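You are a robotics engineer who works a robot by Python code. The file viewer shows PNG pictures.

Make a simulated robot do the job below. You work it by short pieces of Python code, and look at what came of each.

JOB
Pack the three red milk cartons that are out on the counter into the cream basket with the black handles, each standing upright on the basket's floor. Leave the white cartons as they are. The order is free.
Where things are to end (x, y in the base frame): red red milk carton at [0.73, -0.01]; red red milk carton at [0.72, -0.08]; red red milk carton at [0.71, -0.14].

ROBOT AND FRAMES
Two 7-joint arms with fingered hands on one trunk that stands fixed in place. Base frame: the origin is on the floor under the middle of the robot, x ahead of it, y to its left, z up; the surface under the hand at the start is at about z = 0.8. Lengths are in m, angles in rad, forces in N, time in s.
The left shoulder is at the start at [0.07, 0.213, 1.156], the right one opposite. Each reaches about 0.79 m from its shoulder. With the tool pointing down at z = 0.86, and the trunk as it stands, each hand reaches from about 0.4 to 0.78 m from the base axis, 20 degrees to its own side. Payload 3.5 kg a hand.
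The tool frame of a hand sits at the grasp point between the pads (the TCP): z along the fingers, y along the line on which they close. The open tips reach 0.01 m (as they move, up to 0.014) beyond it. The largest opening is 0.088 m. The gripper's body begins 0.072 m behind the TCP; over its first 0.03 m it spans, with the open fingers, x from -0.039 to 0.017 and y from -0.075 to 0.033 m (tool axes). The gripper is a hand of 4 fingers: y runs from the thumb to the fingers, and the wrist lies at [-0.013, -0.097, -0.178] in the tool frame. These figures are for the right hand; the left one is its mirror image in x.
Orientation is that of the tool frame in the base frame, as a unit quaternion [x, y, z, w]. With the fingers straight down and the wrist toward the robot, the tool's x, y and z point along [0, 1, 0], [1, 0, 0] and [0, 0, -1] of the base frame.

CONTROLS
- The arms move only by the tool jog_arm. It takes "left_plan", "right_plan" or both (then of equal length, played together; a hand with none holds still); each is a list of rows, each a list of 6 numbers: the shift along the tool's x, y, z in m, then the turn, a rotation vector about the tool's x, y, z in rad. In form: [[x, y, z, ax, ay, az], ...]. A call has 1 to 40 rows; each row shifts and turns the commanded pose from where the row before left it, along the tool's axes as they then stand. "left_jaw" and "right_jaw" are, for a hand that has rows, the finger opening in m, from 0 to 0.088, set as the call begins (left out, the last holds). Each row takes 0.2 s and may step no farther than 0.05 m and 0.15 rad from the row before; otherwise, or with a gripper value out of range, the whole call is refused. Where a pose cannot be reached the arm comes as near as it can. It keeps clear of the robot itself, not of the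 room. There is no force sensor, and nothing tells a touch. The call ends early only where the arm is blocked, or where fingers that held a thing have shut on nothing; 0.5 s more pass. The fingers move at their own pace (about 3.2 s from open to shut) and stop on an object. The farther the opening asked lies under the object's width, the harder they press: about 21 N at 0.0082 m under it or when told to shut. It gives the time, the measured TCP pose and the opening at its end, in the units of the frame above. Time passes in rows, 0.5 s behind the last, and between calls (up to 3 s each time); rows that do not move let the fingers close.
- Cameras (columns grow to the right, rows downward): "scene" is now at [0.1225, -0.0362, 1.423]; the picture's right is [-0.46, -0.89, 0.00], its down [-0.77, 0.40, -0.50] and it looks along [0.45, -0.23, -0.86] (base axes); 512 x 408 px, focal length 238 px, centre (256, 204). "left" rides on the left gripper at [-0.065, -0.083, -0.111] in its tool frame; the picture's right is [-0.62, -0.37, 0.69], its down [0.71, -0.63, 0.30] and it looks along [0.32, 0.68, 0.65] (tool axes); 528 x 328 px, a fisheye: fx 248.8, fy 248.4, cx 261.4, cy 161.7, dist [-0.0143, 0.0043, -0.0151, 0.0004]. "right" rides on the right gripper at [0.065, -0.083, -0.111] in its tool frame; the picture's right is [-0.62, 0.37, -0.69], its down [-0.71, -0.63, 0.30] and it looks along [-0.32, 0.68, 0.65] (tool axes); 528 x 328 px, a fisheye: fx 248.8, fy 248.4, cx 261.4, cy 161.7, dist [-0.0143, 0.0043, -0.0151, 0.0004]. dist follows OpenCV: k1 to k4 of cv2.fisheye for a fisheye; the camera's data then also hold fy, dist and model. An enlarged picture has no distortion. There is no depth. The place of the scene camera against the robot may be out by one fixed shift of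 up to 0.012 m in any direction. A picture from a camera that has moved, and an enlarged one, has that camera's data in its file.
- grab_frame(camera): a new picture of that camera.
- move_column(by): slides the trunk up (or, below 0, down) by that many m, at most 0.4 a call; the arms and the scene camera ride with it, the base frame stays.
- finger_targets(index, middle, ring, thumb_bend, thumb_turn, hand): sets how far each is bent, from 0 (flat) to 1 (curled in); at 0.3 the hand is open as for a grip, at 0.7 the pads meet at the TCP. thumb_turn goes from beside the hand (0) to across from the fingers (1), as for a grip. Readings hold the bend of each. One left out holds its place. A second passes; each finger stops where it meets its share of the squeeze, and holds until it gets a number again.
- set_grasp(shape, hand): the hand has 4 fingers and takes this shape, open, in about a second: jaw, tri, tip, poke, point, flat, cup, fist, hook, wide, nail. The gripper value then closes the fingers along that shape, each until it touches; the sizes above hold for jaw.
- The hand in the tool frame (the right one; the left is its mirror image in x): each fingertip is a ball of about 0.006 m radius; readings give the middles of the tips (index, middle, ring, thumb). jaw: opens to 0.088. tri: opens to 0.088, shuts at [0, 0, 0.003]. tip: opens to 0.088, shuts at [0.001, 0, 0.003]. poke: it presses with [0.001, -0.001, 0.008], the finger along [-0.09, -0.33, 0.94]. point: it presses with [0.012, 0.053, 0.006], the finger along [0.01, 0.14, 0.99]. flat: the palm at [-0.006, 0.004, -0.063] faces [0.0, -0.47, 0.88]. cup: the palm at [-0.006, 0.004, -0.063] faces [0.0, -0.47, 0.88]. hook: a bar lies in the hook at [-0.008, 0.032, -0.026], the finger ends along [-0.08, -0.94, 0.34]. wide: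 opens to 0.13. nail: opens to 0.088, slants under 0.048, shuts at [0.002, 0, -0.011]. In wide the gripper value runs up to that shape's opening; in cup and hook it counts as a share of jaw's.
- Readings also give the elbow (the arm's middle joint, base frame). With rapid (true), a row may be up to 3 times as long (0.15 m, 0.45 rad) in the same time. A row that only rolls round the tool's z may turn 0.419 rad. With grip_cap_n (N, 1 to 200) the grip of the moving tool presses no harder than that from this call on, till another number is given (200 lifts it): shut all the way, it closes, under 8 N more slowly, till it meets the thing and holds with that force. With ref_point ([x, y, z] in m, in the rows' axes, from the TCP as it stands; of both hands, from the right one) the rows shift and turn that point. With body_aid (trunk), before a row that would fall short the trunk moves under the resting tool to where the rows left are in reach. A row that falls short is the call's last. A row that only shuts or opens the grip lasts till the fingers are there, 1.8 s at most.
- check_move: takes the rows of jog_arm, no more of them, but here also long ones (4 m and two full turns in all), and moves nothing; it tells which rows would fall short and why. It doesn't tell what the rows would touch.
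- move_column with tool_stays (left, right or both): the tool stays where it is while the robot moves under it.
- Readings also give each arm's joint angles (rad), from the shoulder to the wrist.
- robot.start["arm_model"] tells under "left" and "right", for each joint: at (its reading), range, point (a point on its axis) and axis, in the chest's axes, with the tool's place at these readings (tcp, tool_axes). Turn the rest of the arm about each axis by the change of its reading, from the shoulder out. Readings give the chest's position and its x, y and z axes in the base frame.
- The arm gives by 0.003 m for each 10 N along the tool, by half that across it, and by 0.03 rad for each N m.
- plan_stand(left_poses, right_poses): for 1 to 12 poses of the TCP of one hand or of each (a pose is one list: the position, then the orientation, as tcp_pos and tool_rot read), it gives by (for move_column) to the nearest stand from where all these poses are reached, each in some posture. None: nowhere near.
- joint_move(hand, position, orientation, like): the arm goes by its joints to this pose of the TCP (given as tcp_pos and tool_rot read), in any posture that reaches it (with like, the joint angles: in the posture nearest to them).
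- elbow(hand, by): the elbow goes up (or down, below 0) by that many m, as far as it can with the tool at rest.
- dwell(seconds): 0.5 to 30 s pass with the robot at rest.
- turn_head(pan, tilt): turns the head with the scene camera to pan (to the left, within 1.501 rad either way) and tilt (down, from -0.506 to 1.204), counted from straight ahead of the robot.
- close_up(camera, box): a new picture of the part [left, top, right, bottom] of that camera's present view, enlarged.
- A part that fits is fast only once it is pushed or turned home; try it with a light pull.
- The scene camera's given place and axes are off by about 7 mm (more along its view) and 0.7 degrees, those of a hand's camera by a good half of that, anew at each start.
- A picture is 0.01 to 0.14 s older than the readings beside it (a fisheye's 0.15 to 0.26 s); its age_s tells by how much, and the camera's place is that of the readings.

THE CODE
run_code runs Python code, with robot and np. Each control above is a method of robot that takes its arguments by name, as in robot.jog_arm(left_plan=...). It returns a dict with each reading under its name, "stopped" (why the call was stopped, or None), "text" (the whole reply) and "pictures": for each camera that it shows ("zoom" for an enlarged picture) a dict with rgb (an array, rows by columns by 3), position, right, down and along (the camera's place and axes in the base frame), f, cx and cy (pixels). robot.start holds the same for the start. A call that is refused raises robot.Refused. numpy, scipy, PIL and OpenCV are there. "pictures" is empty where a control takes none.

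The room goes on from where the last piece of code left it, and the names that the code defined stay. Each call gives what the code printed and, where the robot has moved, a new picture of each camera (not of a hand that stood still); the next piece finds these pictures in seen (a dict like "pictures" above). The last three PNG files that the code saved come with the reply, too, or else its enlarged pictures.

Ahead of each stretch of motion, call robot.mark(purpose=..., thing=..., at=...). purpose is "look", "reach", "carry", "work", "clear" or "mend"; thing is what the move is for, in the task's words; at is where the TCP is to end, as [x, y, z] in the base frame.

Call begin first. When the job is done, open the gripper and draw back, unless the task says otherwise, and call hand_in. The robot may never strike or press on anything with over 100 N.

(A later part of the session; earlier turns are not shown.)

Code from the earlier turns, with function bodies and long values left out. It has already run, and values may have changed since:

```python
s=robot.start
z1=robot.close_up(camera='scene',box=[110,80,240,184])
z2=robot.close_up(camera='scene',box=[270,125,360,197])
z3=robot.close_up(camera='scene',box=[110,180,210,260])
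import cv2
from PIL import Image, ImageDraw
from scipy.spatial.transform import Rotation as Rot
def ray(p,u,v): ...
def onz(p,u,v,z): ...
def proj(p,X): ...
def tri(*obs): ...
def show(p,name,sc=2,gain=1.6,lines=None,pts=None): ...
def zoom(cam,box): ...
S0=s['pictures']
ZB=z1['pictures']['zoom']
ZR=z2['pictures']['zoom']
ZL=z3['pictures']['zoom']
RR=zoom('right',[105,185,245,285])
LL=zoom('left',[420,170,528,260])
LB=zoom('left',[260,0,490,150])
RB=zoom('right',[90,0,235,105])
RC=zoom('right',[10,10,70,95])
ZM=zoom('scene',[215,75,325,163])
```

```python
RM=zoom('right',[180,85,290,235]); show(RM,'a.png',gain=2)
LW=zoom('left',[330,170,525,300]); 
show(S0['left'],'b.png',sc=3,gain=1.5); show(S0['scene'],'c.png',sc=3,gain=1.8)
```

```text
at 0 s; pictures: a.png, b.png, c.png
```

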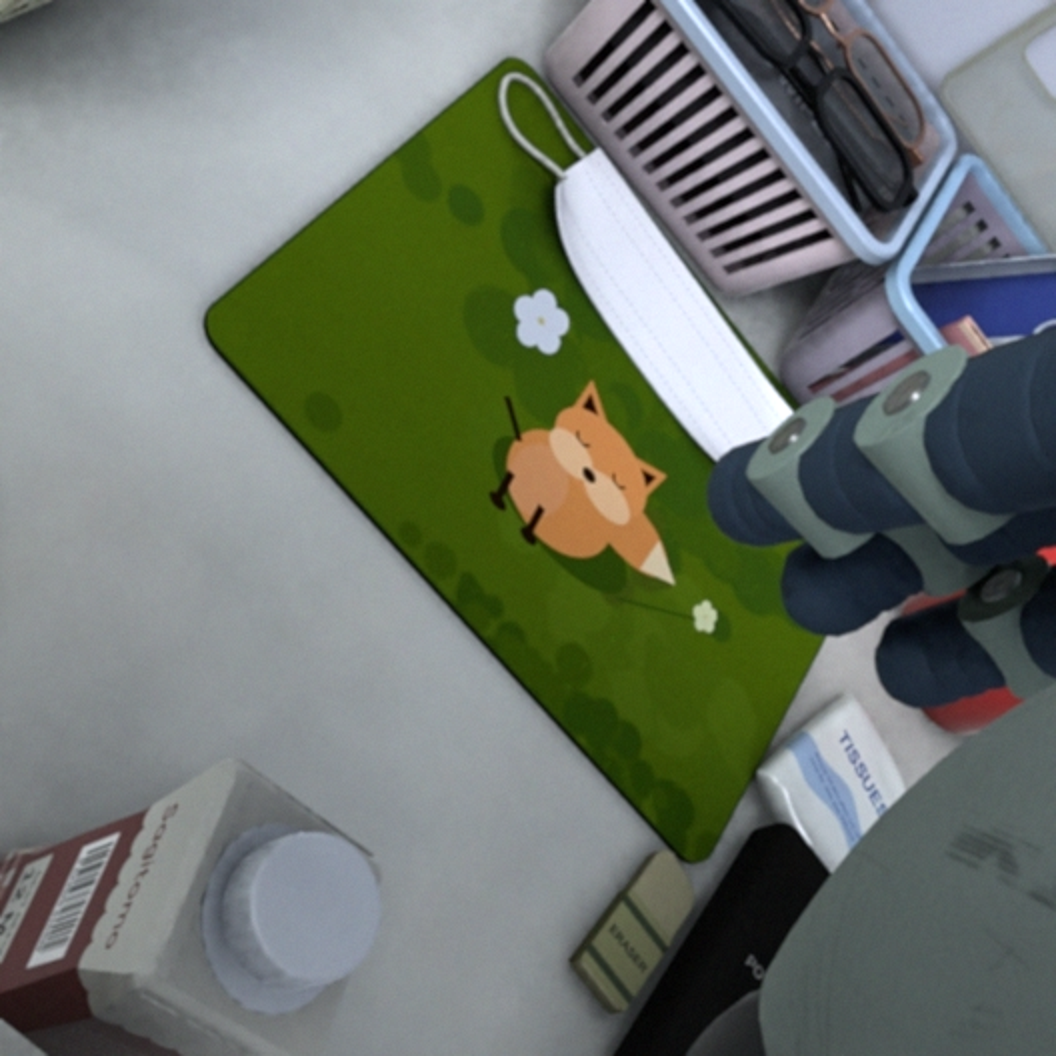

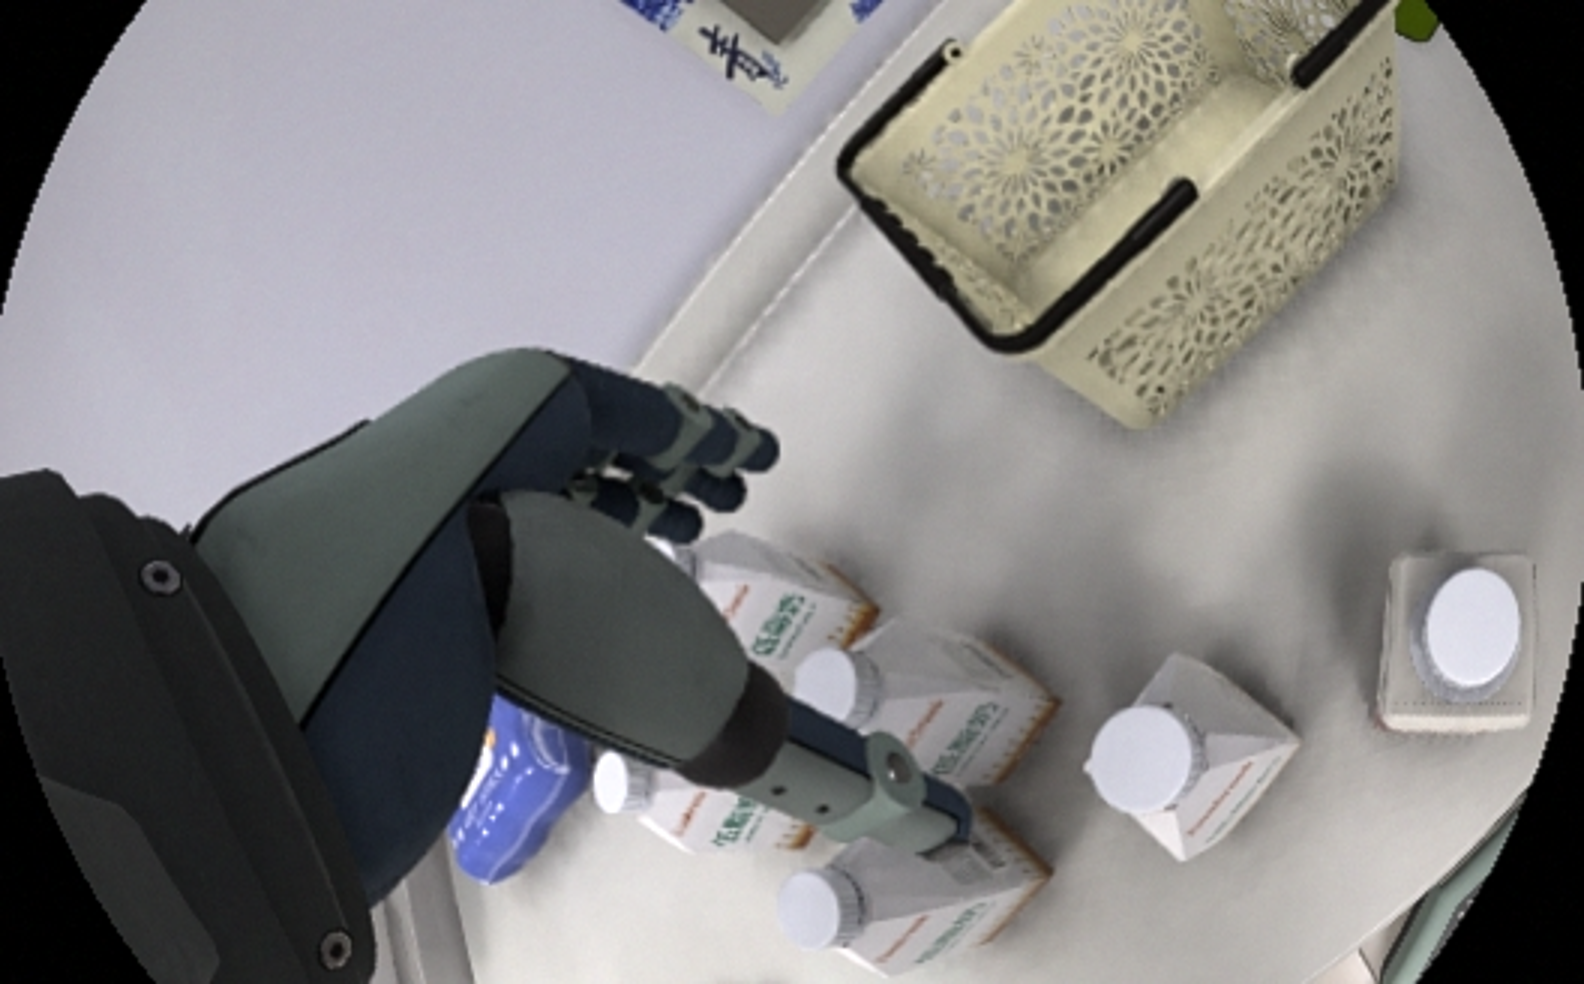

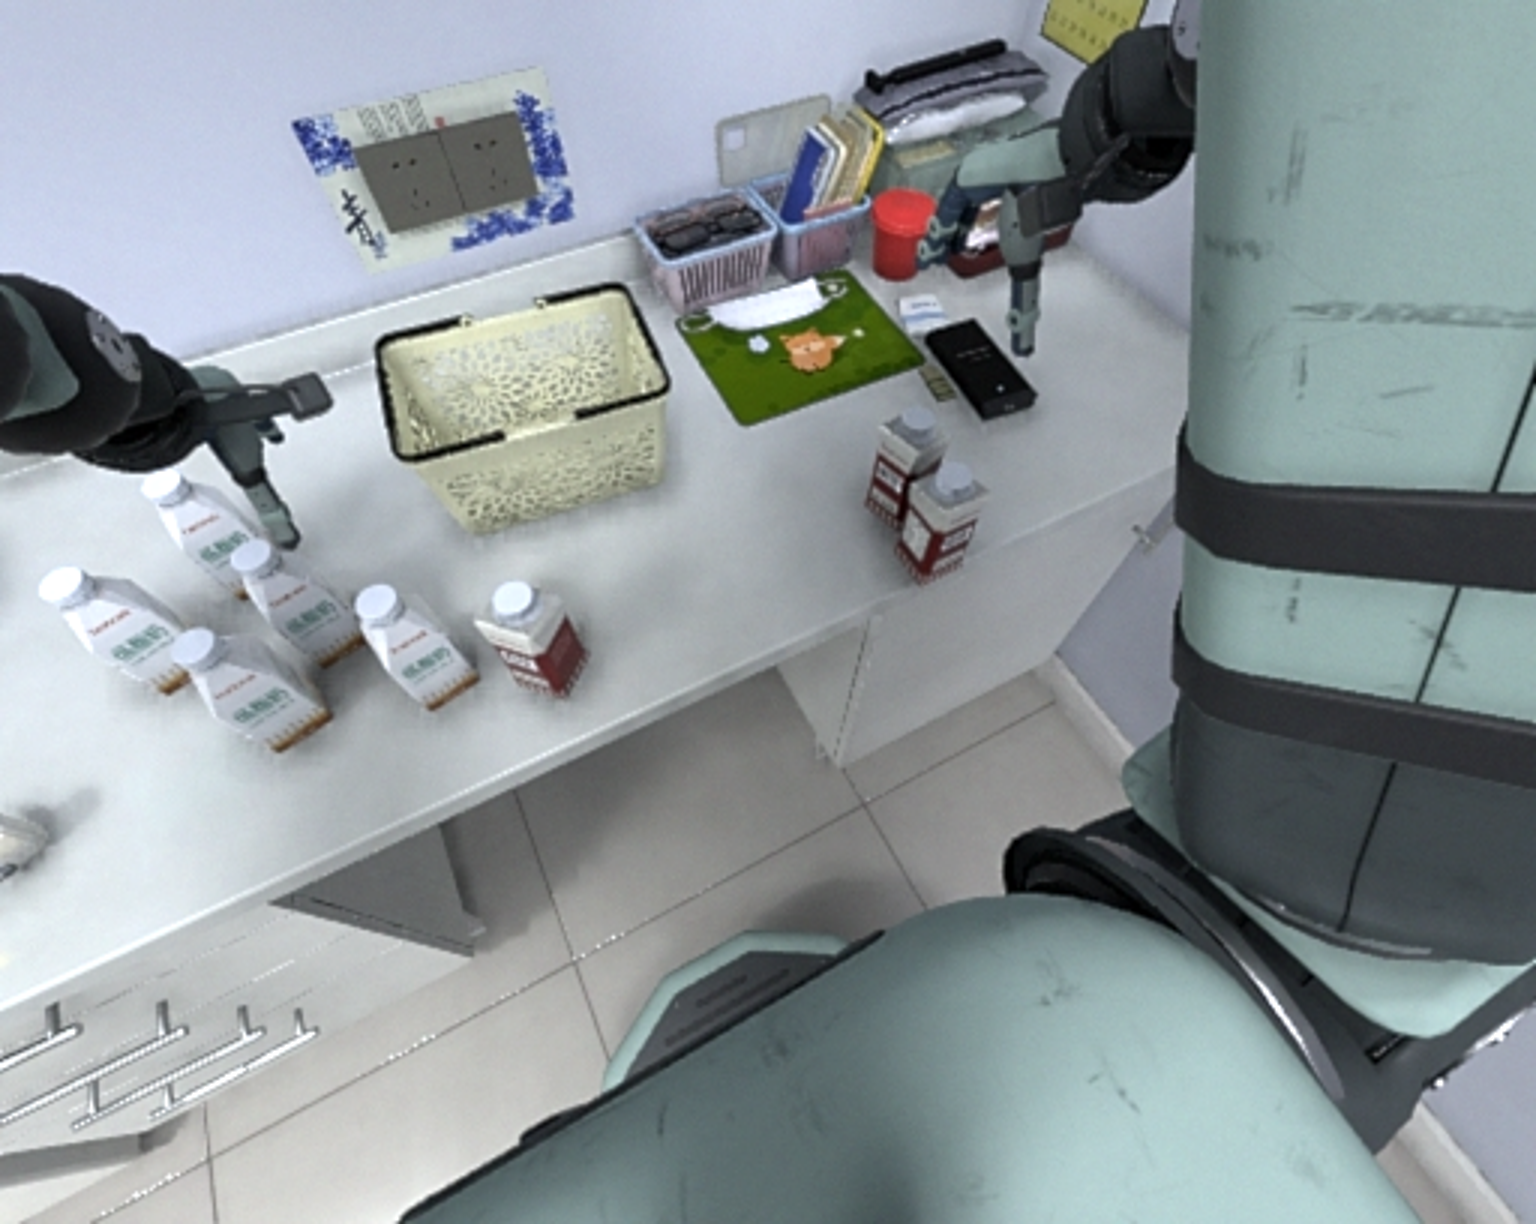

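```python
from scipy.optimize import least_squares
for p in (ZB,ZR,ZL,ZM,S0['scene']): p['cam']='scene'
for p in (RR,RB,RC,RM,S0['right']): p['cam']='right'
for p in (LL,LB,LW,S0['left']): p['cam']='left'
CAM={'scene':np.zeros(6),'right':np.zeros(6),'left':np.zeros(6)}
def fix(p,c=None):
    c=CAM[p['cam']] if c is None else c
    R=np.stack([p['right'],p['down'],p['along']],1)
    R2=R@Rot.from_rotvec(c[3:]).as_matrix()
    q=dict(p); q['position']=np.array(p['position'])+R@c[:3]; q['right'],q['down'],q['along']=R2.T
    return q
OBS={
'hL':[(ZB,360,215),(LB,133,720),(RB,743,282)],
'hR':[(ZB,553,171),(LB,231,605),(RB,868,462)],
'fL':[(ZB,392,391),(LB,175,818),(RB,632,397)],
'fR':[(ZB,630,316),(LB,291,683),(RB,797,603)],
'nL':[(ZB,463,638),(LB,316,915),(RB,284,402)],
'nR':[(ZB,733,574),(LB,515,765),(RB,507,688)],
'nM':[(ZB,625,668),(LB,412,880),(RB,385,636)],
'fT':[(ZB,476,272),(LB,199,714),(RB,757,427)],
'fTL':[(ZB,243,326),(LB,97,826),(RB,604,209)],
'fM':[(ZB,541,436),(LB,250,797),(RB,675,570)],
'capA':[(ZR,548,379),(RR,572,572)],
'capB':[(ZR,412,163),(RR,803,321)],
'capC':[(ZL,623,196),(LL,698,127),(RC,268,677)],
'capW':[(ZL,158,208),(LL,258,193),(RC,108,359)],
'nose':[(ZM,506,381),(RM,588,475),(LB,819,276)],
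'tail':[(ZM,626,348),(RM,675,585),(LB,959,139)],
'flow':[(ZM,661,332),(RM,705,617),(LB,1006,86)],
'flow2':[(ZM,354,368),(RM,541,321)],
'Ab1':[(ZR,419,798),(RR,211,626)],
'Ab2':[(ZR,316,666),(RR,362,450)],
'Ab3':[(ZR,575,728),(RR,378,738)],
'Bb1':[(ZR,205,491),(RR,541,275)],
'Cb1':[(ZL,804,547),(RC,268,954)],
'Cb2':[(ZL,888,393),(RC,464,1001)],
}
SAMEZ=[['capA','capB','capC'],['Ab1','Ab2','Ab3','Bb1','Cb1','Cb2'],['nose','tail','flow','flow2'],['hL','hR'],['fL','fR','nL','nR']]
def bundle():
    names=list(OBS)
    X0=np.array([tri(*[(p,u/2,v/2) for p,u,v in OBS[n]])[0] for n in names])
    def res(x):
        cs=dict(zip(('scene','right','left'),x[:18].reshape(3,6))); X=dict(zip(names,x[18:].reshape(-1,3)))
        r=[cs['scene']/np.array([.007,.007,.01,.008,.008,.008]),cs['right']/np.array([.003,.003,.004,.006,.006,.006]),cs['left']/np.array([.003,.003,.004,.006,.006,.006])]
        for n in names:
            for p,u,v in OBS[n]:
                o,d=ray(fix(p,cs[p['cam']]),u/2,v/2); e=X[n]-o; e/=np.linalg.norm(e); r.append((e-d)/0.0012)
        for g in SAMEZ:
            z=np.array([X[n][2] for n in g]); r.append((z-z.mean())/0.001)
        r.append([(X['nose'][2]-X['Ab1'][2]-0.003)/0.002])
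        return np.concatenate(r)
    o=least_squares(res,np.concatenate([np.zeros(18),X0.ravel()]),loss='soft_l1',f_scale=2,x_scale=0.01)
    for k,c in zip(('scene','right','left'),o.x[:18].reshape(3,6)): CAM[k]=c; print(k,c.round(4))
    X=dict(zip(names,o.x[18:].reshape(-1,3))); print('cost',o.cost,len(o.fun))
    return X
X=bundle()
for n in X: print(n,X[n].round(4))
```

```text
scene [-0.0051  0.0086  0.0111  0.0067  0.0031  0.0042]
right [ 0.0017 -0.0001  0.0023  0.0016 -0.001   0.0024]
left [-0.0005  0.0006 -0.0028 -0.0033  0.0054 -0.002 ]
cost 40.434608049117784 227
hL [ 0.8011 -0.0508  0.9428]
hR [ 0.7923 -0.1247  0.9429]
fL [ 0.7938 -0.0349  0.8683]
fR [ 0.7862 -0.1358  0.873 ]
nL [ 0.648  -0.0215  0.872 ]
nR [ 0.6355 -0.1213  0.8678]
nM [ 0.6474 -0.0736  0.8274]
fT [ 0.7942 -0.083   0.9098]
fTL [0.8059 0.0069 0.9094]
fM [ 0.7908 -0.0842  0.8258]
capA [ 0.4182 -0.3719  0.932 ]
capB [ 0.4905 -0.3822  0.9321]
capC [0.4762 0.0079 0.9321]
capW [0.5168 0.1015 0.939 ]
nose [ 0.755  -0.4219  0.804 ]
tail [ 0.7511 -0.4762  0.8033]
flow [ 0.7518 -0.4943  0.8037]
flow2 [ 0.7913 -0.3712  0.8036]
Ab1 [ 0.3946 -0.3482  0.8018]
Ab2 [ 0.4443 -0.3472  0.8019]
Ab3 [ 0.3946 -0.3988  0.8017]
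Bb1 [ 0.5104 -0.3523  0.802 ]
Cb1 [0.4424 0.0102 0.8022]
Cb2 [ 0.4774 -0.0266  0.8017]
at 0 s; pictures: none, as the robot has not moved
```

```python
def T2(*obs): return tri(*[(fix(p),u/2,v/2) for p,u,v in obs])
def Z2(p,u,v,z): return onz(fix(p),u/2,v/2,z).round(4)
print('B bottoms',Z2(ZR,205,491,.802),Z2(ZR,333,594,.802))
print('C bottoms',Z2(ZL,634,492,.802),Z2(ZL,804,547,.802),Z2(ZL,888,393,.802))
print('W bottoms',Z2(ZL,345,586,.802),Z2(ZL,517,476,.802))
print('A top',T2((ZR,384,412),(RR,516,407)),T2((ZR,508,526),(RR,372,618)),T2((ZR,682,443),(RR,566,750)))
print('B top',T2((ZR,265,192),(RR,738,197)),T2((ZR,414,294),(RR,652,380)),T2((ZR,530,237),(RR,803,466)))
print('C top',T2((ZL,497,274),(LL,535,203),(RC,172,610)),T2((ZL,684,338),(LL,882,266),(RC,113,706)),T2((ZL,795,198),(LL,825,58),(RC,405,840)))
print('rim ZB',[Z2(ZB,u,v,.937) for u,v in [(140,280),(765,135),(880,385),(190,570),(450,203),(555,487)]])
print('rim RB',[Z2(RB,u,v,.937) for u,v in [(575,70),(985,650),(720,735),(810,380),(430,380)]])
print('floor RB',[Z2(RB,u,v,.805) for u,v in [(470,388),(520,440),(745,725),(170,425),(585,897),(790,815)]])
print('floor LB',[Z2(LB,u,v,.805) for u,v in [(400,692),(175,905),(255,1013),(600,765)]])
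def box(c,yaw,a,b,z):
    R=Rot.from_euler('z',yaw).as_matrix()
    return [np.array([c[0],c[1],z])+R@np.array([sx*a/2,sy*b/2,0]) for sx,sy in [(1,1),(1,-1),(-1,-1),(-1,1),(1,1)]]
def cart(c,yaw,z0=.802): 
    b0=box(c,yaw,.05,.05,z0);b1=box(c,yaw,.05,.05,z0+.113)
    return [b0,b1]+[[b0[i],b1[i]] for i in range(4)]
BC=np.array([.719,-.078]);BY=-0.118
bl=[box(BC,BY,.16,.25,.937),box(BC,BY,.135,.21,.803)]
show(fix(ZB),'a.png',lines=bl);show(fix(RB),'b.png',lines=bl);show(fix(LB),'c.png',lines=bl)
```

```text
B bottoms [ 0.5102 -0.3527  0.802 ] [ 0.4623 -0.3651  0.802 ]
C bottoms [0.4792 0.0453 0.802 ] [0.4421 0.0097 0.802 ] [ 0.4755 -0.0269  0.802 ]
W bottoms [0.4885 0.1221 0.802 ] [0.4987 0.0722 0.802 ]
A top (array([ 0.4433, -0.3476,  0.9078]), [0.0001, 0.0001]) (array([ 0.3959, -0.3496,  0.9156]), [0.0009, 0.0009]) (array([ 0.3956, -0.3967,  0.9195]), [0.0002, 0.0002])
B top (array([ 0.5107, -0.355 ,  0.9172]), [0.0001, 0.0001]) (array([ 0.4598, -0.3634,  0.925 ]), [0.0001, 0.0001]) (array([ 0.4755, -0.4135,  0.9058]), [0.0001, 0.0001])
C top (array([0.479 , 0.0433, 0.9175]), [0.0018, 0.0015, 0.0008]) (array([0.4426, 0.0091, 0.9193]), [0.0006, 0.0003, 0.0003]) (array([ 0.4757, -0.0268,  0.9057]), [0.0005, 0.0005, 0.0005])
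rim ZB [array([0.8111, 0.0322, 0.937 ]), array([ 0.7824, -0.207 ,  0.937 ]), array([ 0.631 , -0.1905,  0.937 ]), array([0.6573, 0.0497, 0.937 ]), array([ 0.8003, -0.0837,  0.937 ]), array([ 0.6371, -0.0709,  0.937 ])]
rim RB [array([0.8049, 0.0327, 0.937 ]), array([ 0.7844, -0.2047,  0.937 ]), array([ 0.6316, -0.187 ,  0.937 ]), array([ 0.8039, -0.0869,  0.937 ]), array([ 0.6394, -0.0669,  0.937 ])]
floor RB [array([0.7904, 0.0216, 0.805 ]), array([ 0.7928, -0.0032,  0.805 ]), array([ 0.7809, -0.1485,  0.805 ]), array([0.6592, 0.0244, 0.805 ]), array([ 0.6435, -0.1777,  0.805 ]), array([ 0.7631, -0.1928,  0.805 ])]
floor LB [array([ 0.7697, -0.189 ,  0.805 ]), array([0.7913, 0.0061, 0.805 ]), array([0.6664, 0.0334, 0.805 ]), array([ 0.6352, -0.1676,  0.805 ])]
at 0 s; pictures: a.png, b.png, c.png
```

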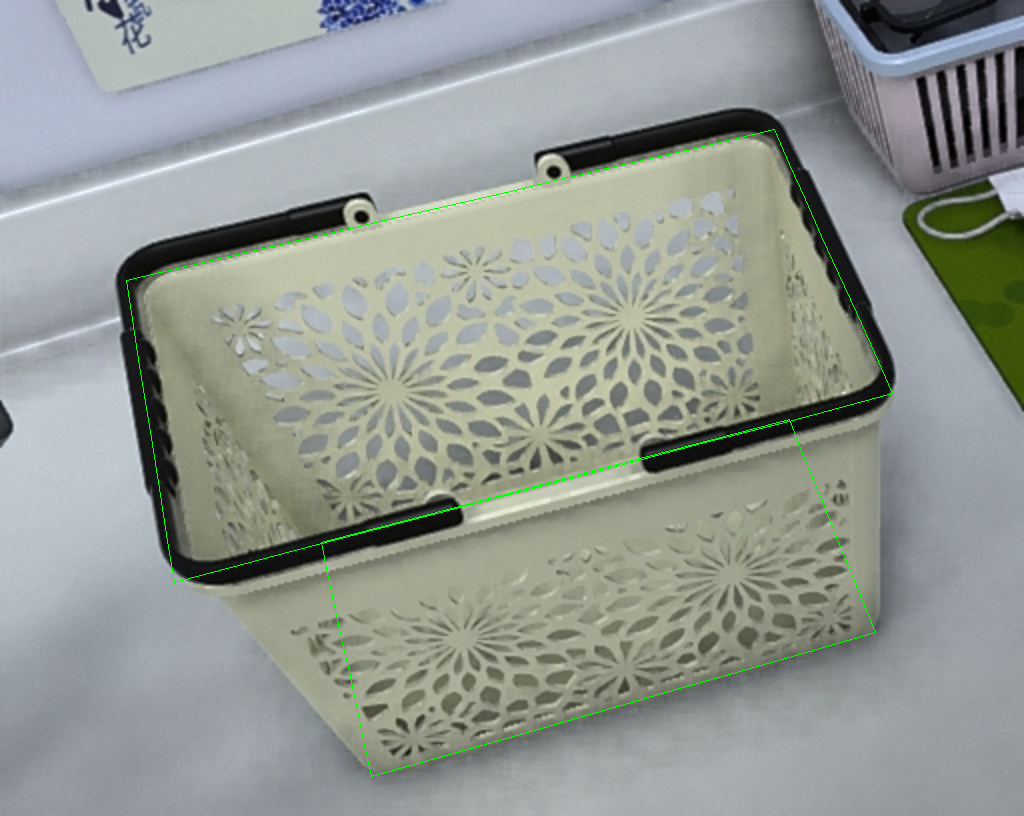

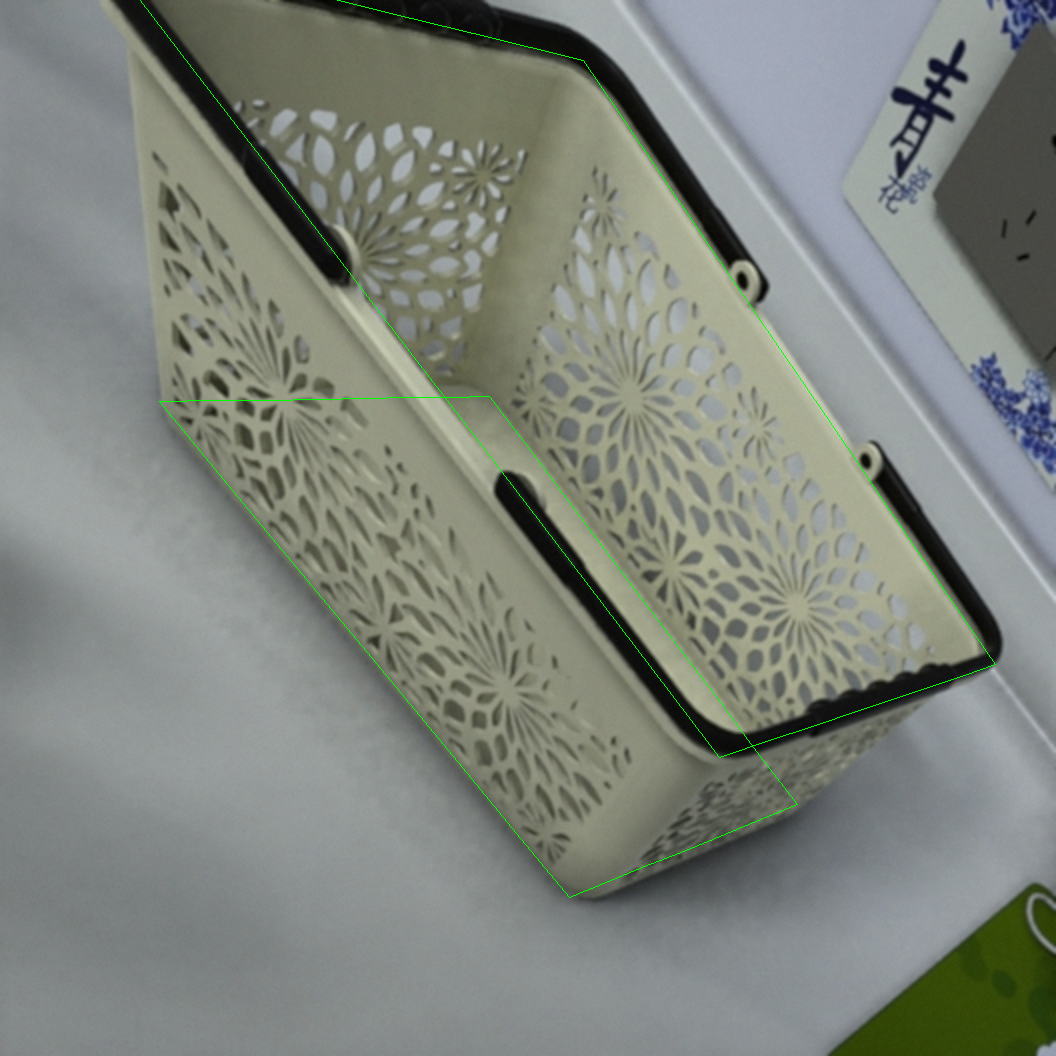

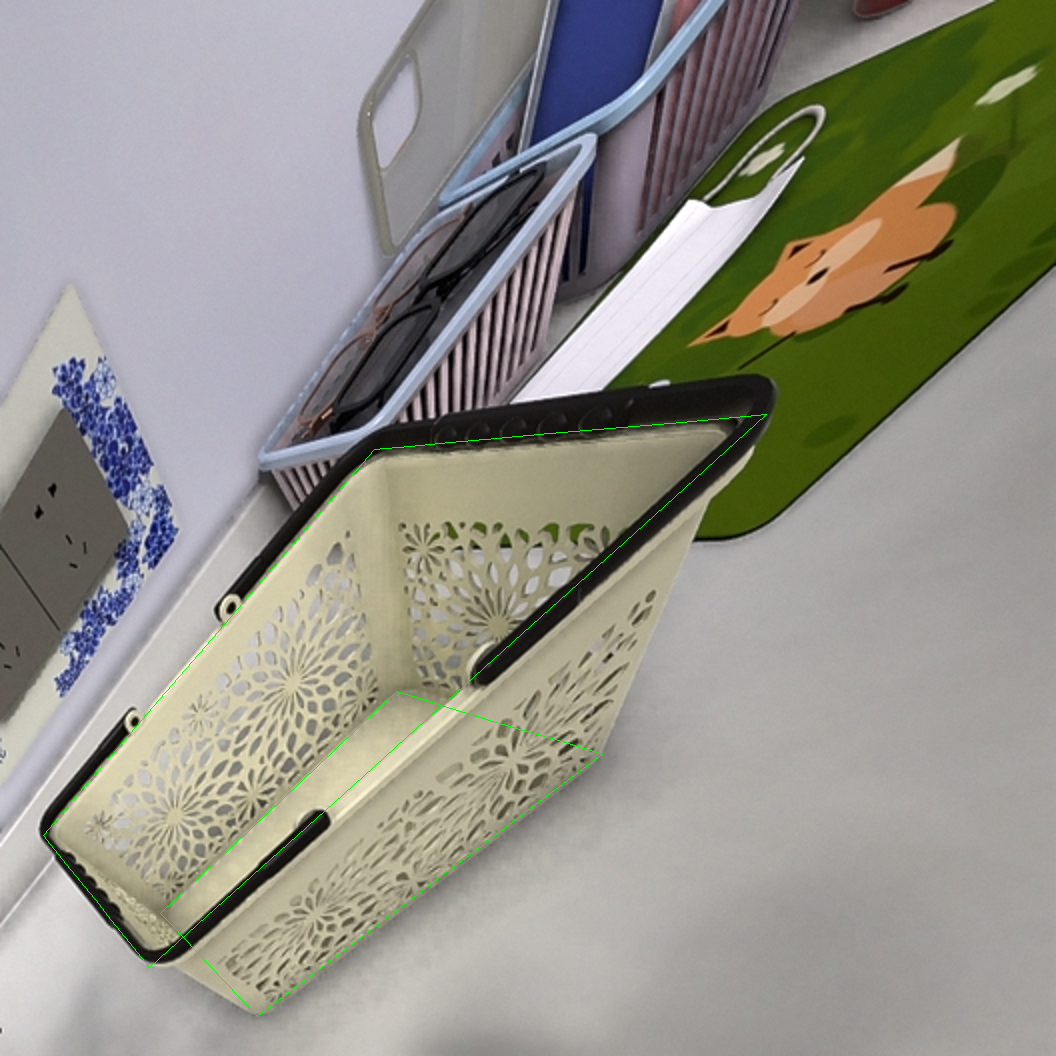

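```python
R0=np.array([[0,1,0],[1,0,0],[0,0,-1]],float).T
def ori(yaw,pitch=0,roll=0):
    # yaw about base z; pitch>0: fingers point forward; roll>0: wrist leans to the left (degrees)
    return Rot.from_euler('z',yaw,degrees=True)*Rot.from_euler('x',-roll,degrees=True)*Rot.from_euler('y',-pitch,degrees=True)*Rot.from_matrix(R0)
def row(p0,r0,p1,r1):
    return list(r0.inv().apply(np.array(p1)-p0))+list((r0.inv()*r1).as_rotvec())
cmd={h:(np.array(s[h+'_tcp_pos']),Rot.from_quat(s[h+'_tool_rot'])) for h in('left','right')}
def chk(h,poses):
    p,r=cmd[h];rows=[]
    for q,o in poses: rows.append([float(x) for x in row(p,r,q,o)]);p,r=np.array(q),o
    return robot.check_move(**{h+'_plan':rows})['text']
print(ori(0,10,10).apply([0.013,-0.097,-0.178]))
for pi,ro in [(0,0),(8,0),(8,8),(10,5),(12,0)]:
    print(pi,ro,chk('left',[([.477,.009,.98],ori(-46.5,pi,ro)),([.477,.009,.89],ori(-46.5,pi,ro)),([.477,.009,1.06],ori(-46.5,pi,ro)),([.727,-.018,1.06],ori(-6.8,pi,ro)),([.727,-.018,.892],ori(-6.8,pi,ro))]))
for pi in (0,8):
    print('R',pi,chk('right',[([.415,-.372,.98],ori(90,pi)),([.415,-.372,.89],ori(90,pi)),([.415,-.372,1.06],ori(90,pi)),([.719,-.072,1.06],ori(-6.8,pi)),([.719,-.072,.892],ori(-6.8,pi)),([.719,-.072,1.0],ori(-6.8,pi)),([.49,-.377,1.0],ori(14.5,pi)),([.49,-.377,.89],ori(14.5,pi))]))
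ZH=zoom('scene',[290,40,400,128]);ZH['cam']='scene'
ZH2=zoom('scene',[30,105,135,189]);ZH2['cam']='scene'
def tips(h,rd): return np.array(rd[h+'_tcp_pos'])+Rot.from_quat(rd[h+'_tool_rot']).apply(rd[h+'_fingertips'])
show(fix(ZH),'a.png',gain=2,pts=tips('right',s));show(fix(ZH2),'b.png',gain=2,pts=tips('left',s))
```

```text
[-0.12643573  0.04031739  0.15378724]
0 0 left hand would fall short: row 4, 5 (row 4: the arm is stretched; short by 0.014 m and 0.035 rad; no clear posture reaches the last pose from here; it does with the tool turned by [-0.07, -0.524, 0.0] rad about the base axes; with body_aid the robot looks for a place from which the rows are in reach)
left fingertips at the last pose, as now bent (base frame): [[0.775, -0.028, 0.891], [0.777, -0.015, 0.89], [0.779, -0.001, 0.893], [0.677, -0.012, 0.892]]
8 0 every row is in reach
left fingertips at the last pose, as now bent (base frame): [[0.774, -0.028, 0.898], [0.777, -0.015, 0.897], [0.778, -0.001, 0.9], [0.677, -0.012, 0.885]]
8 8 every row is in reach
left fingertips at the last pose, as now bent (base frame): [[0.774, -0.028, 0.899], [0.777, -0.014, 0.896], [0.778, 0.0, 0.897], [0.677, -0.013, 0.885]]
10 5 every row is in reach
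left fingertips at the last pose, as now bent (base frame): [[0.774, -0.028, 0.9], [0.777, -0.014, 0.898], [0.778, 0.0, 0.9], [0.677, -0.013, 0.884]]
12 0 every row is in reach
left fingertips at the last pose, as now bent (base frame): [[0.774, -0.028, 0.902], [0.777, -0.015, 0.901], [0.778, -0.001, 0.904], [0.678, -0.012, 0.882]]
R 0 every row is in reach
right fingertips at the last pose, as now bent (base frame): [[0.537, -0.359, 0.888], [0.542, -0.372, 0.887], [0.545, -0.386, 0.89], [0.443, -0.389, 0.889]]
R 8 every row is in reach
right fingertips at the last pose, as now bent (base frame): [[0.537, -0.359, 0.894], [0.542, -0.372, 0.894], [0.545, -0.386, 0.897], [0.443, -0.389, 0.881]]
at 0 s; pictures: scene, a.png, b.png
```

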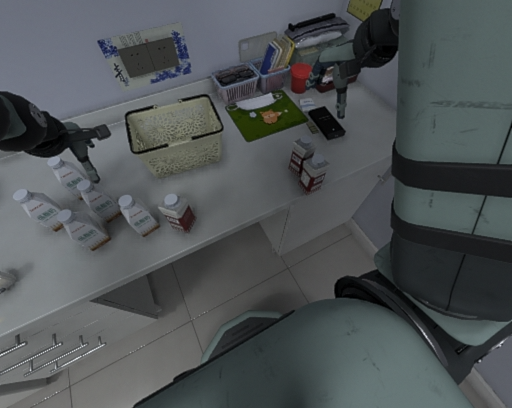

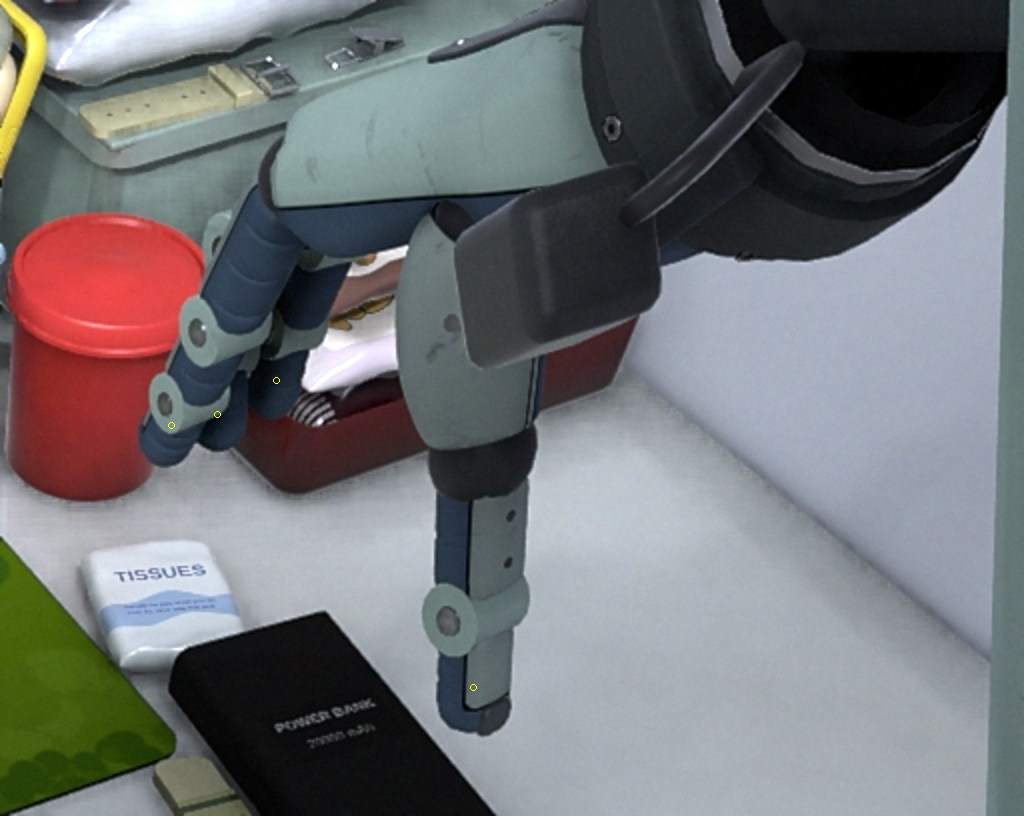

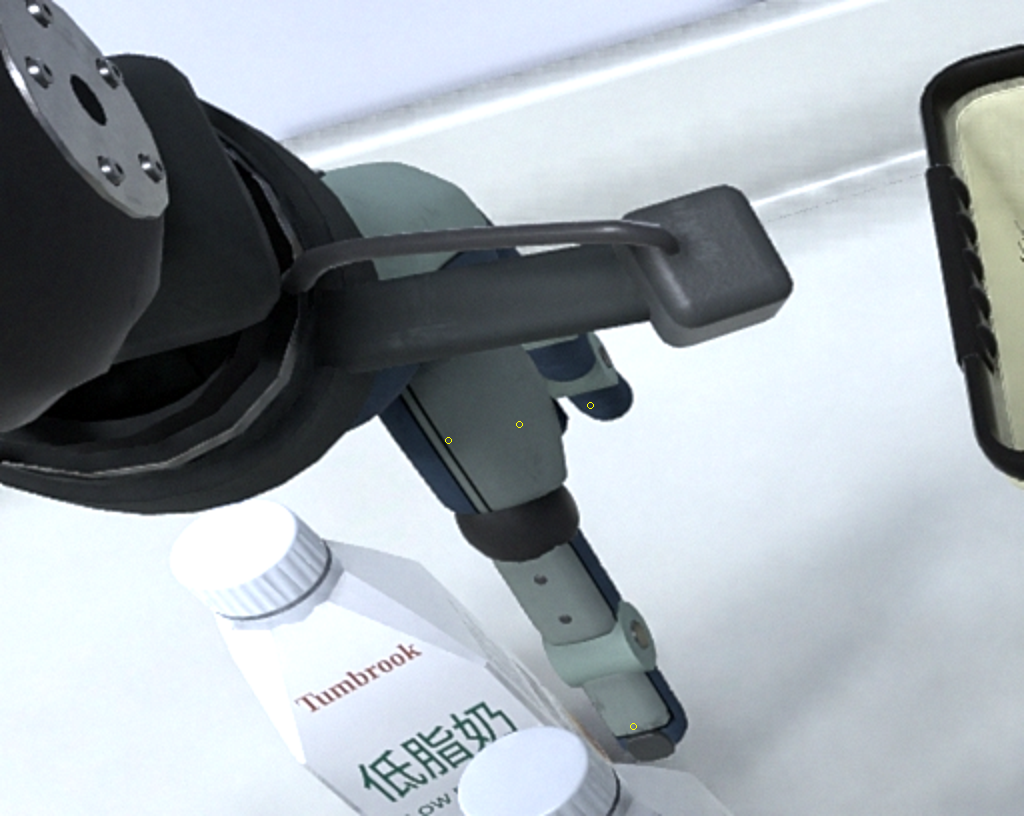

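```python
tr,tl=tips('right',s),tips('left',s)
KNOWN=[(ZH,165,442,tr[0]),(ZH,220,428,tr[1]),(ZH,273,395,tr[2]),(ZH,472,703,tr[3]),(ZH2,606,393,tl[0]),(ZH2,650,722,tl[3]),(RM,757,497,tr[0]),(RM,828,588,tr[1]),(RM,922,661,tr[2]),
(S0['left'],757*2/3,450*2/3,tl[0]),(S0['left'],726*2/3,491*2/3,tl[1]),(S0['left'],683*2/3,523*2/3,tl[2])]
def bundle():
    names=list(OBS)
    X0=np.array([tri(*[(fix(p),u/2,v/2) for p,u,v in OBS[n]])[0] for n in names])
    def res(x):
        cs=dict(zip(('scene','right','left'),x[:18].reshape(3,6))); X=dict(zip(names,x[18:].reshape(-1,3)))
        r=[cs['scene']/np.array([.007,.007,.01,.008,.008,.008]),cs['right']/np.array([.003,.003,.004,.006,.006,.006]),cs['left']/np.array([.003,.003,.004,.006,.006,.006])]
        fx={}
        def F(p):
            if id(p) not in fx: fx[id(p)]=fix(p,cs[p['cam']])
            return fx[id(p)]
        for n in names:
            for p,u,v in OBS[n]:
                o,d=ray(F(p),u/2,v/2); e=X[n]-o; e/=np.linalg.norm(e); r.append((e-d)/0.0015)
        for p,u,v,P in KNOWN:
            o,d=ray(F(p),u/2,v/2); e=P-o; r.append((e-d*(e@d))/0.0015)
        for g in SAMEZ:
            z=np.array([X[n][2] for n in g]); r.append((z-z.mean())/0.001)
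        r.append([(X['nose'][2]-X['Ab1'][2]-0.003)/0.002])
        return np.concatenate(r)
    o=least_squares(res,np.concatenate([CAM['scene'],CAM['right'],CAM['left'],X0.ravel()]),loss='soft_l1',f_scale=2,x_scale=0.01,max_nfev=25)
    for k,c in zip(('scene','right','left'),o.x[:18].reshape(3,6)): CAM[k]=c; print(k,c.round(4))
    X=dict(zip(names,o.x[18:].reshape(-1,3))); print('cost',o.cost,len(o.fun))
    return X
SAMEZ=SAMEZ[:4]
X=bundle()
for n in X: print(n,X[n].round(4))
for p,u,v,P in KNOWN:
    o,d=ray(fix(p),u/2,v/2); e=P-o; print((e-d*(e@d)).round(4))
P=T2((ZH,448,621),(RR,881,628));print('thumb pin',P,cmd['right'][1].inv().apply(P[0]-cmd['right'][0]))
for a,b in [((165,403),(787,435)),((197,331),(906,391))]:
    P=T2((ZH,*a),(RM,*b));print('finger pin',P,cmd['right'][1].inv().apply(P[0]-cmd['right'][0]))
print('B bottoms',Z2(ZR,205,491,X['Ab1'][2]),Z2(ZR,333,594,X['Ab1'][2]))
print('C top',T2((ZL,497,274),(LL,535,203),(RC,172,610)),T2((ZL,684,338),(LL,882,266),(RC,113,706)),T2((ZL,795,198),(LL,825,58),(RC,405,840)))
```

```text
scene [-0.0051  0.008   0.0063  0.0051  0.0039 -0.0012]
right [ 0.0043 -0.0007  0.0013  0.0022 -0.0026 -0.003 ]
left [-0.0012  0.003  -0.0018 -0.0038  0.004  -0.0066]
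cost 23.813041084964226 259
hL [ 0.8039 -0.0483  0.9412]
hR [ 0.7955 -0.1229  0.9414]
fL [ 0.7985 -0.0325  0.8642]
fR [ 0.788  -0.1339  0.8724]
nL [ 0.6489 -0.0194  0.8708]
nR [ 0.6382 -0.1203  0.8642]
nM [ 0.6492 -0.072   0.8248]
fT [ 0.7972 -0.0809  0.908 ]
fTL [0.8086 0.0098 0.9074]
fM [ 0.7939 -0.0823  0.8231]
capA [ 0.4196 -0.3744  0.931 ]
capB [ 0.4928 -0.3845  0.931 ]
capC [0.4763 0.0098 0.9308]
capW [0.5166 0.1038 0.9379]
nose [ 0.7595 -0.4234  0.8016]
tail [ 0.7558 -0.4783  0.801 ]
flow [ 0.7566 -0.4966  0.8013]
flow2 [ 0.7955 -0.372   0.8013]
Ab1 [ 0.3952 -0.3508  0.7995]
Ab2 [ 0.4454 -0.3495  0.7997]
Ab3 [ 0.3955 -0.4019  0.7995]
Bb1 [ 0.5123 -0.3544  0.7997]
Cb1 [0.4417 0.0115 0.7998]
Cb2 [ 0.4772 -0.0255  0.7995]
[-0.0004 -0.0012  0.0008]
[0.0006 0.0005 0.0001]
[-0.0001 -0.0004  0.0003]
[0.0009 0.0004 0.0003]
[-0.001   0.0008 -0.001 ]
[0.0004 0.     0.0004]
[ 0.0001 -0.0005  0.0004]
[ 0.0003  0.0006 -0.    ]
[-0.0001 -0.0001 -0.    ]
[-0.0005 -0.0001 -0.0007]
[0.0005 0.0003 0.0007]
[-0.0007 -0.0001 -0.0009]
thumb pin (array([ 0.3756, -0.3282,  1.1364]), [0.0002, 0.0002]) [ 0.00807232 -0.04517206 -0.01727232]
finger pin (array([ 0.465 , -0.3249,  1.1301]), [0.0003, 0.0003]) [ 0.01162523  0.04423571 -0.01122523]
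finger pin (array([ 0.458 , -0.3233,  1.15  ]), [0.0004, 0.0004]) [ 0.01320534  0.03717495 -0.03110534]
B bottoms [ 0.5122 -0.355   0.7995] [ 0.464  -0.3678  0.7995]
C top (array([0.4789, 0.0454, 0.916 ]), [0.0017, 0.0014, 0.0009]) (array([0.4425, 0.0108, 0.9177]), [0.0006, 0.0004, 0.0004]) (array([ 0.4759, -0.0253,  0.904 ]), [0.0004, 0.0005, 0.0005])
at 0 s; pictures: none, as the robot has not moved
```

```python
from scipy.spatial.transform import Slerp
def curve(pts,rad):
    pts=[np.array(p,float) for p in pts]; out=[pts[0]]
    for i in range(1,len(pts)-1):
        a,b,c=pts[i-1:i+2]; ra,rb=rad[i-1]
        p=b+(a-b)/np.linalg.norm(a-b)*ra; q=b+(c-b)/np.linalg.norm(c-b)*rb
        out+=list(np.linspace(out[-1],p,20)[1:])
        out+=[(1-t)**2*p+2*t*(1-t)*b+t*t*q for t in np.linspace(0,1,30)[1:]]
    out+=list(np.linspace(out[-1],pts[-1],20)[1:])
    return np.array(out)
def plan(h,pts,rad,r1,turn=(0,1),v=0.04,w=0.13,acc=0.012,vend=0.005):
    p0,r0=cmd[h]; C=curve([p0]+list(pts),rad)
    L=np.r_[0,np.cumsum(np.linalg.norm(np.diff(C,axis=0),axis=1))]
    ss=np.linspace(0,L[-1],1500); P=np.stack([np.interp(ss,L,C[:,k]) for k in range(3)],1)
    u=np.clip((ss/L[-1]-turn[0])/(turn[1]-turn[0]),0,1); u=0.5*u+0.5*u*u*(3-2*u)
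    ang=(r0.inv()*r1).magnitude()
    m=np.r_[0,np.cumsum(np.maximum(np.diff(ss),np.diff(u)*ang*v/w))]
    for n in range(1,80):
        k=np.arange(n); st=np.minimum(np.minimum(acc*(k+0.7),vend+acc*0.7*(n-1-k)),v)
        if st.sum()>=m[-1]: break
    mm=np.cumsum(st)/st.sum()*m[-1]
    sl=Slerp([0,1],Rot.concatenate([r0,r1]))
    return [(np.array([np.interp(x,m,P[:,k]) for k in range(3)]),sl(float(np.clip(np.interp(x,m,u),0,1)))) for x in mm]
def rows_of(h,poses):
    p,r=cmd[h];rows=[]
    for q,o in poses: rows.append([float(x) for x in row(p,r,q,o)]);p,r=np.array(q),o
    return rows
def rep(h,rd):
    p,r=cmd[h]
    print('t',rd['clock'],'stopped',rd['stopped'],'| pos',rd[h+'_tcp_pos'],'err',(np.array(rd[h+'_tcp_pos'])-p).round(4),'roterr',(Rot.from_quat(rd[h+'_tool_rot'])*r.inv()).as_rotvec().round(3))
    print(' width',rd[h+'_grip_width'],'bend',rd[h+'_bend'],'tips',rd[h+'_fingertips']); print(' q',rd[h+'_joint angles'],'elbow',rd[h+'_elbow'],'chest',rd['chest position'])
def go(h,poses,jaw=None,**kw):
    global last
    a={h+'_plan':rows_of(h,poses)}
    if jaw is not None: a[h+'_jaw']=jaw
    last=robot.jog_arm(**a,**kw); cmd[h]=poses[-1]; rep(h,last); return last
def tcp_for(h,c,yaw,z,off=0.006):
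    lat=np.array([-np.sin(np.radians(yaw)),np.cos(np.radians(yaw))])
    return np.r_[np.array(c)+lat*(off if h=='right' else -off),z]
cA,cB,cC=np.array([.4203,-.3753]),np.array([.494,-.3853]),np.array([.4772,.010])
gC=tcp_for('left',cC,-46.5,.888); oC=ori(-46.5,9,4)
pl=plan('left',[np.r_[gC[:2],1.0],gC],[(0.06,0.045)],oC,turn=(0,0.68))
print(len(pl),np.array([p for p,_ in pl]).round(3)); t=chk('left',pl);print(t)
if t.startswith('every row'):
    robot.mark(purpose='reach',thing='red milk carton',at=gC.tolist())
    go('left',pl,jaw=0.088)
```

```text
13 [[0.56  0.112 1.03 ]
 [0.55  0.1   1.026]
 [0.538 0.085 1.022]
 [0.525 0.069 1.018]
 [0.513 0.055 1.014]
 [0.501 0.04  1.009]
 [0.489 0.026 1.001]
 [0.478 0.012 0.984]
 [0.473 0.006 0.951]
 [0.473 0.006 0.924]
 [0.473 0.006 0.905]
 [0.473 0.006 0.893]
 [0.473 0.006 0.888]]
every row is in reach
left fingertips at the last pose, as now bent (base frame): [[0.502, -0.032, 0.895], [0.513, -0.024, 0.893], [0.523, -0.013, 0.895], [0.438, 0.042, 0.88]]
t 3.0 stopped None | pos [0.4721, 0.0055, 0.8872] err [-0.0007 -0.0004 -0.0008] roterr [-0.001  0.002  0.004]
 width 0.0877 bend [0.3, 0.3, 0.3, 0.3, 0.97] tips [[-0.0052, 0.0484, 0.0019], [0.0097, 0.0504, 0.0023], [0.023, 0.0496, 0.0], [-0.0001, -0.0496, 0.0001]]
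 q [2.178, 0.126, 0.379, 2.011, -0.216, 0.347, -0.782] elbow [0.3278, 0.2383, 1.3046] chest [0.0032, -0.0002, 1.1553]
at 3 s; pictures: scene, left
```

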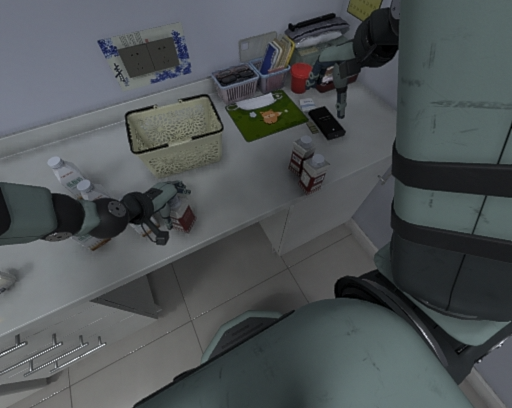

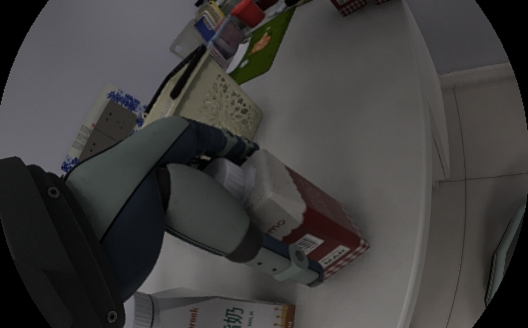

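```python
def zm(cam,b):
    p=zoom(cam,b);p['cam']=cam;return p
def cart(c,yaw,z0=.7997):
    # yaw (deg): direction of the low (front) side
    y=np.radians(yaw);b0=box(c,y,.05,.05,z0);b1=box(c,y,.05,.05,z0+.118)
    for i in (0,1,4): b1[i][2]=z0+.105
    cap=[np.array([c[0]+.015*np.cos(t),c[1]+.015*np.sin(t),z0+.131]) for t in np.linspace(0,2*np.pi,14)]
    return [b0,b1,cap]+[[b0[i],b1[i]] for i in range(4)]
G1=zm('left',[195,125,385,300]);show(fix(G1),'a.png',gain=2,lines=cart(cC,-46.5),pts=tips('left',last))
G2=zm('scene',[120,170,220,250]);show(fix(G2),'b.png',gain=2,lines=cart(cC,-46.5),pts=tips('left',last))
```

```text
at 3 s; pictures: a.png, b.png
```

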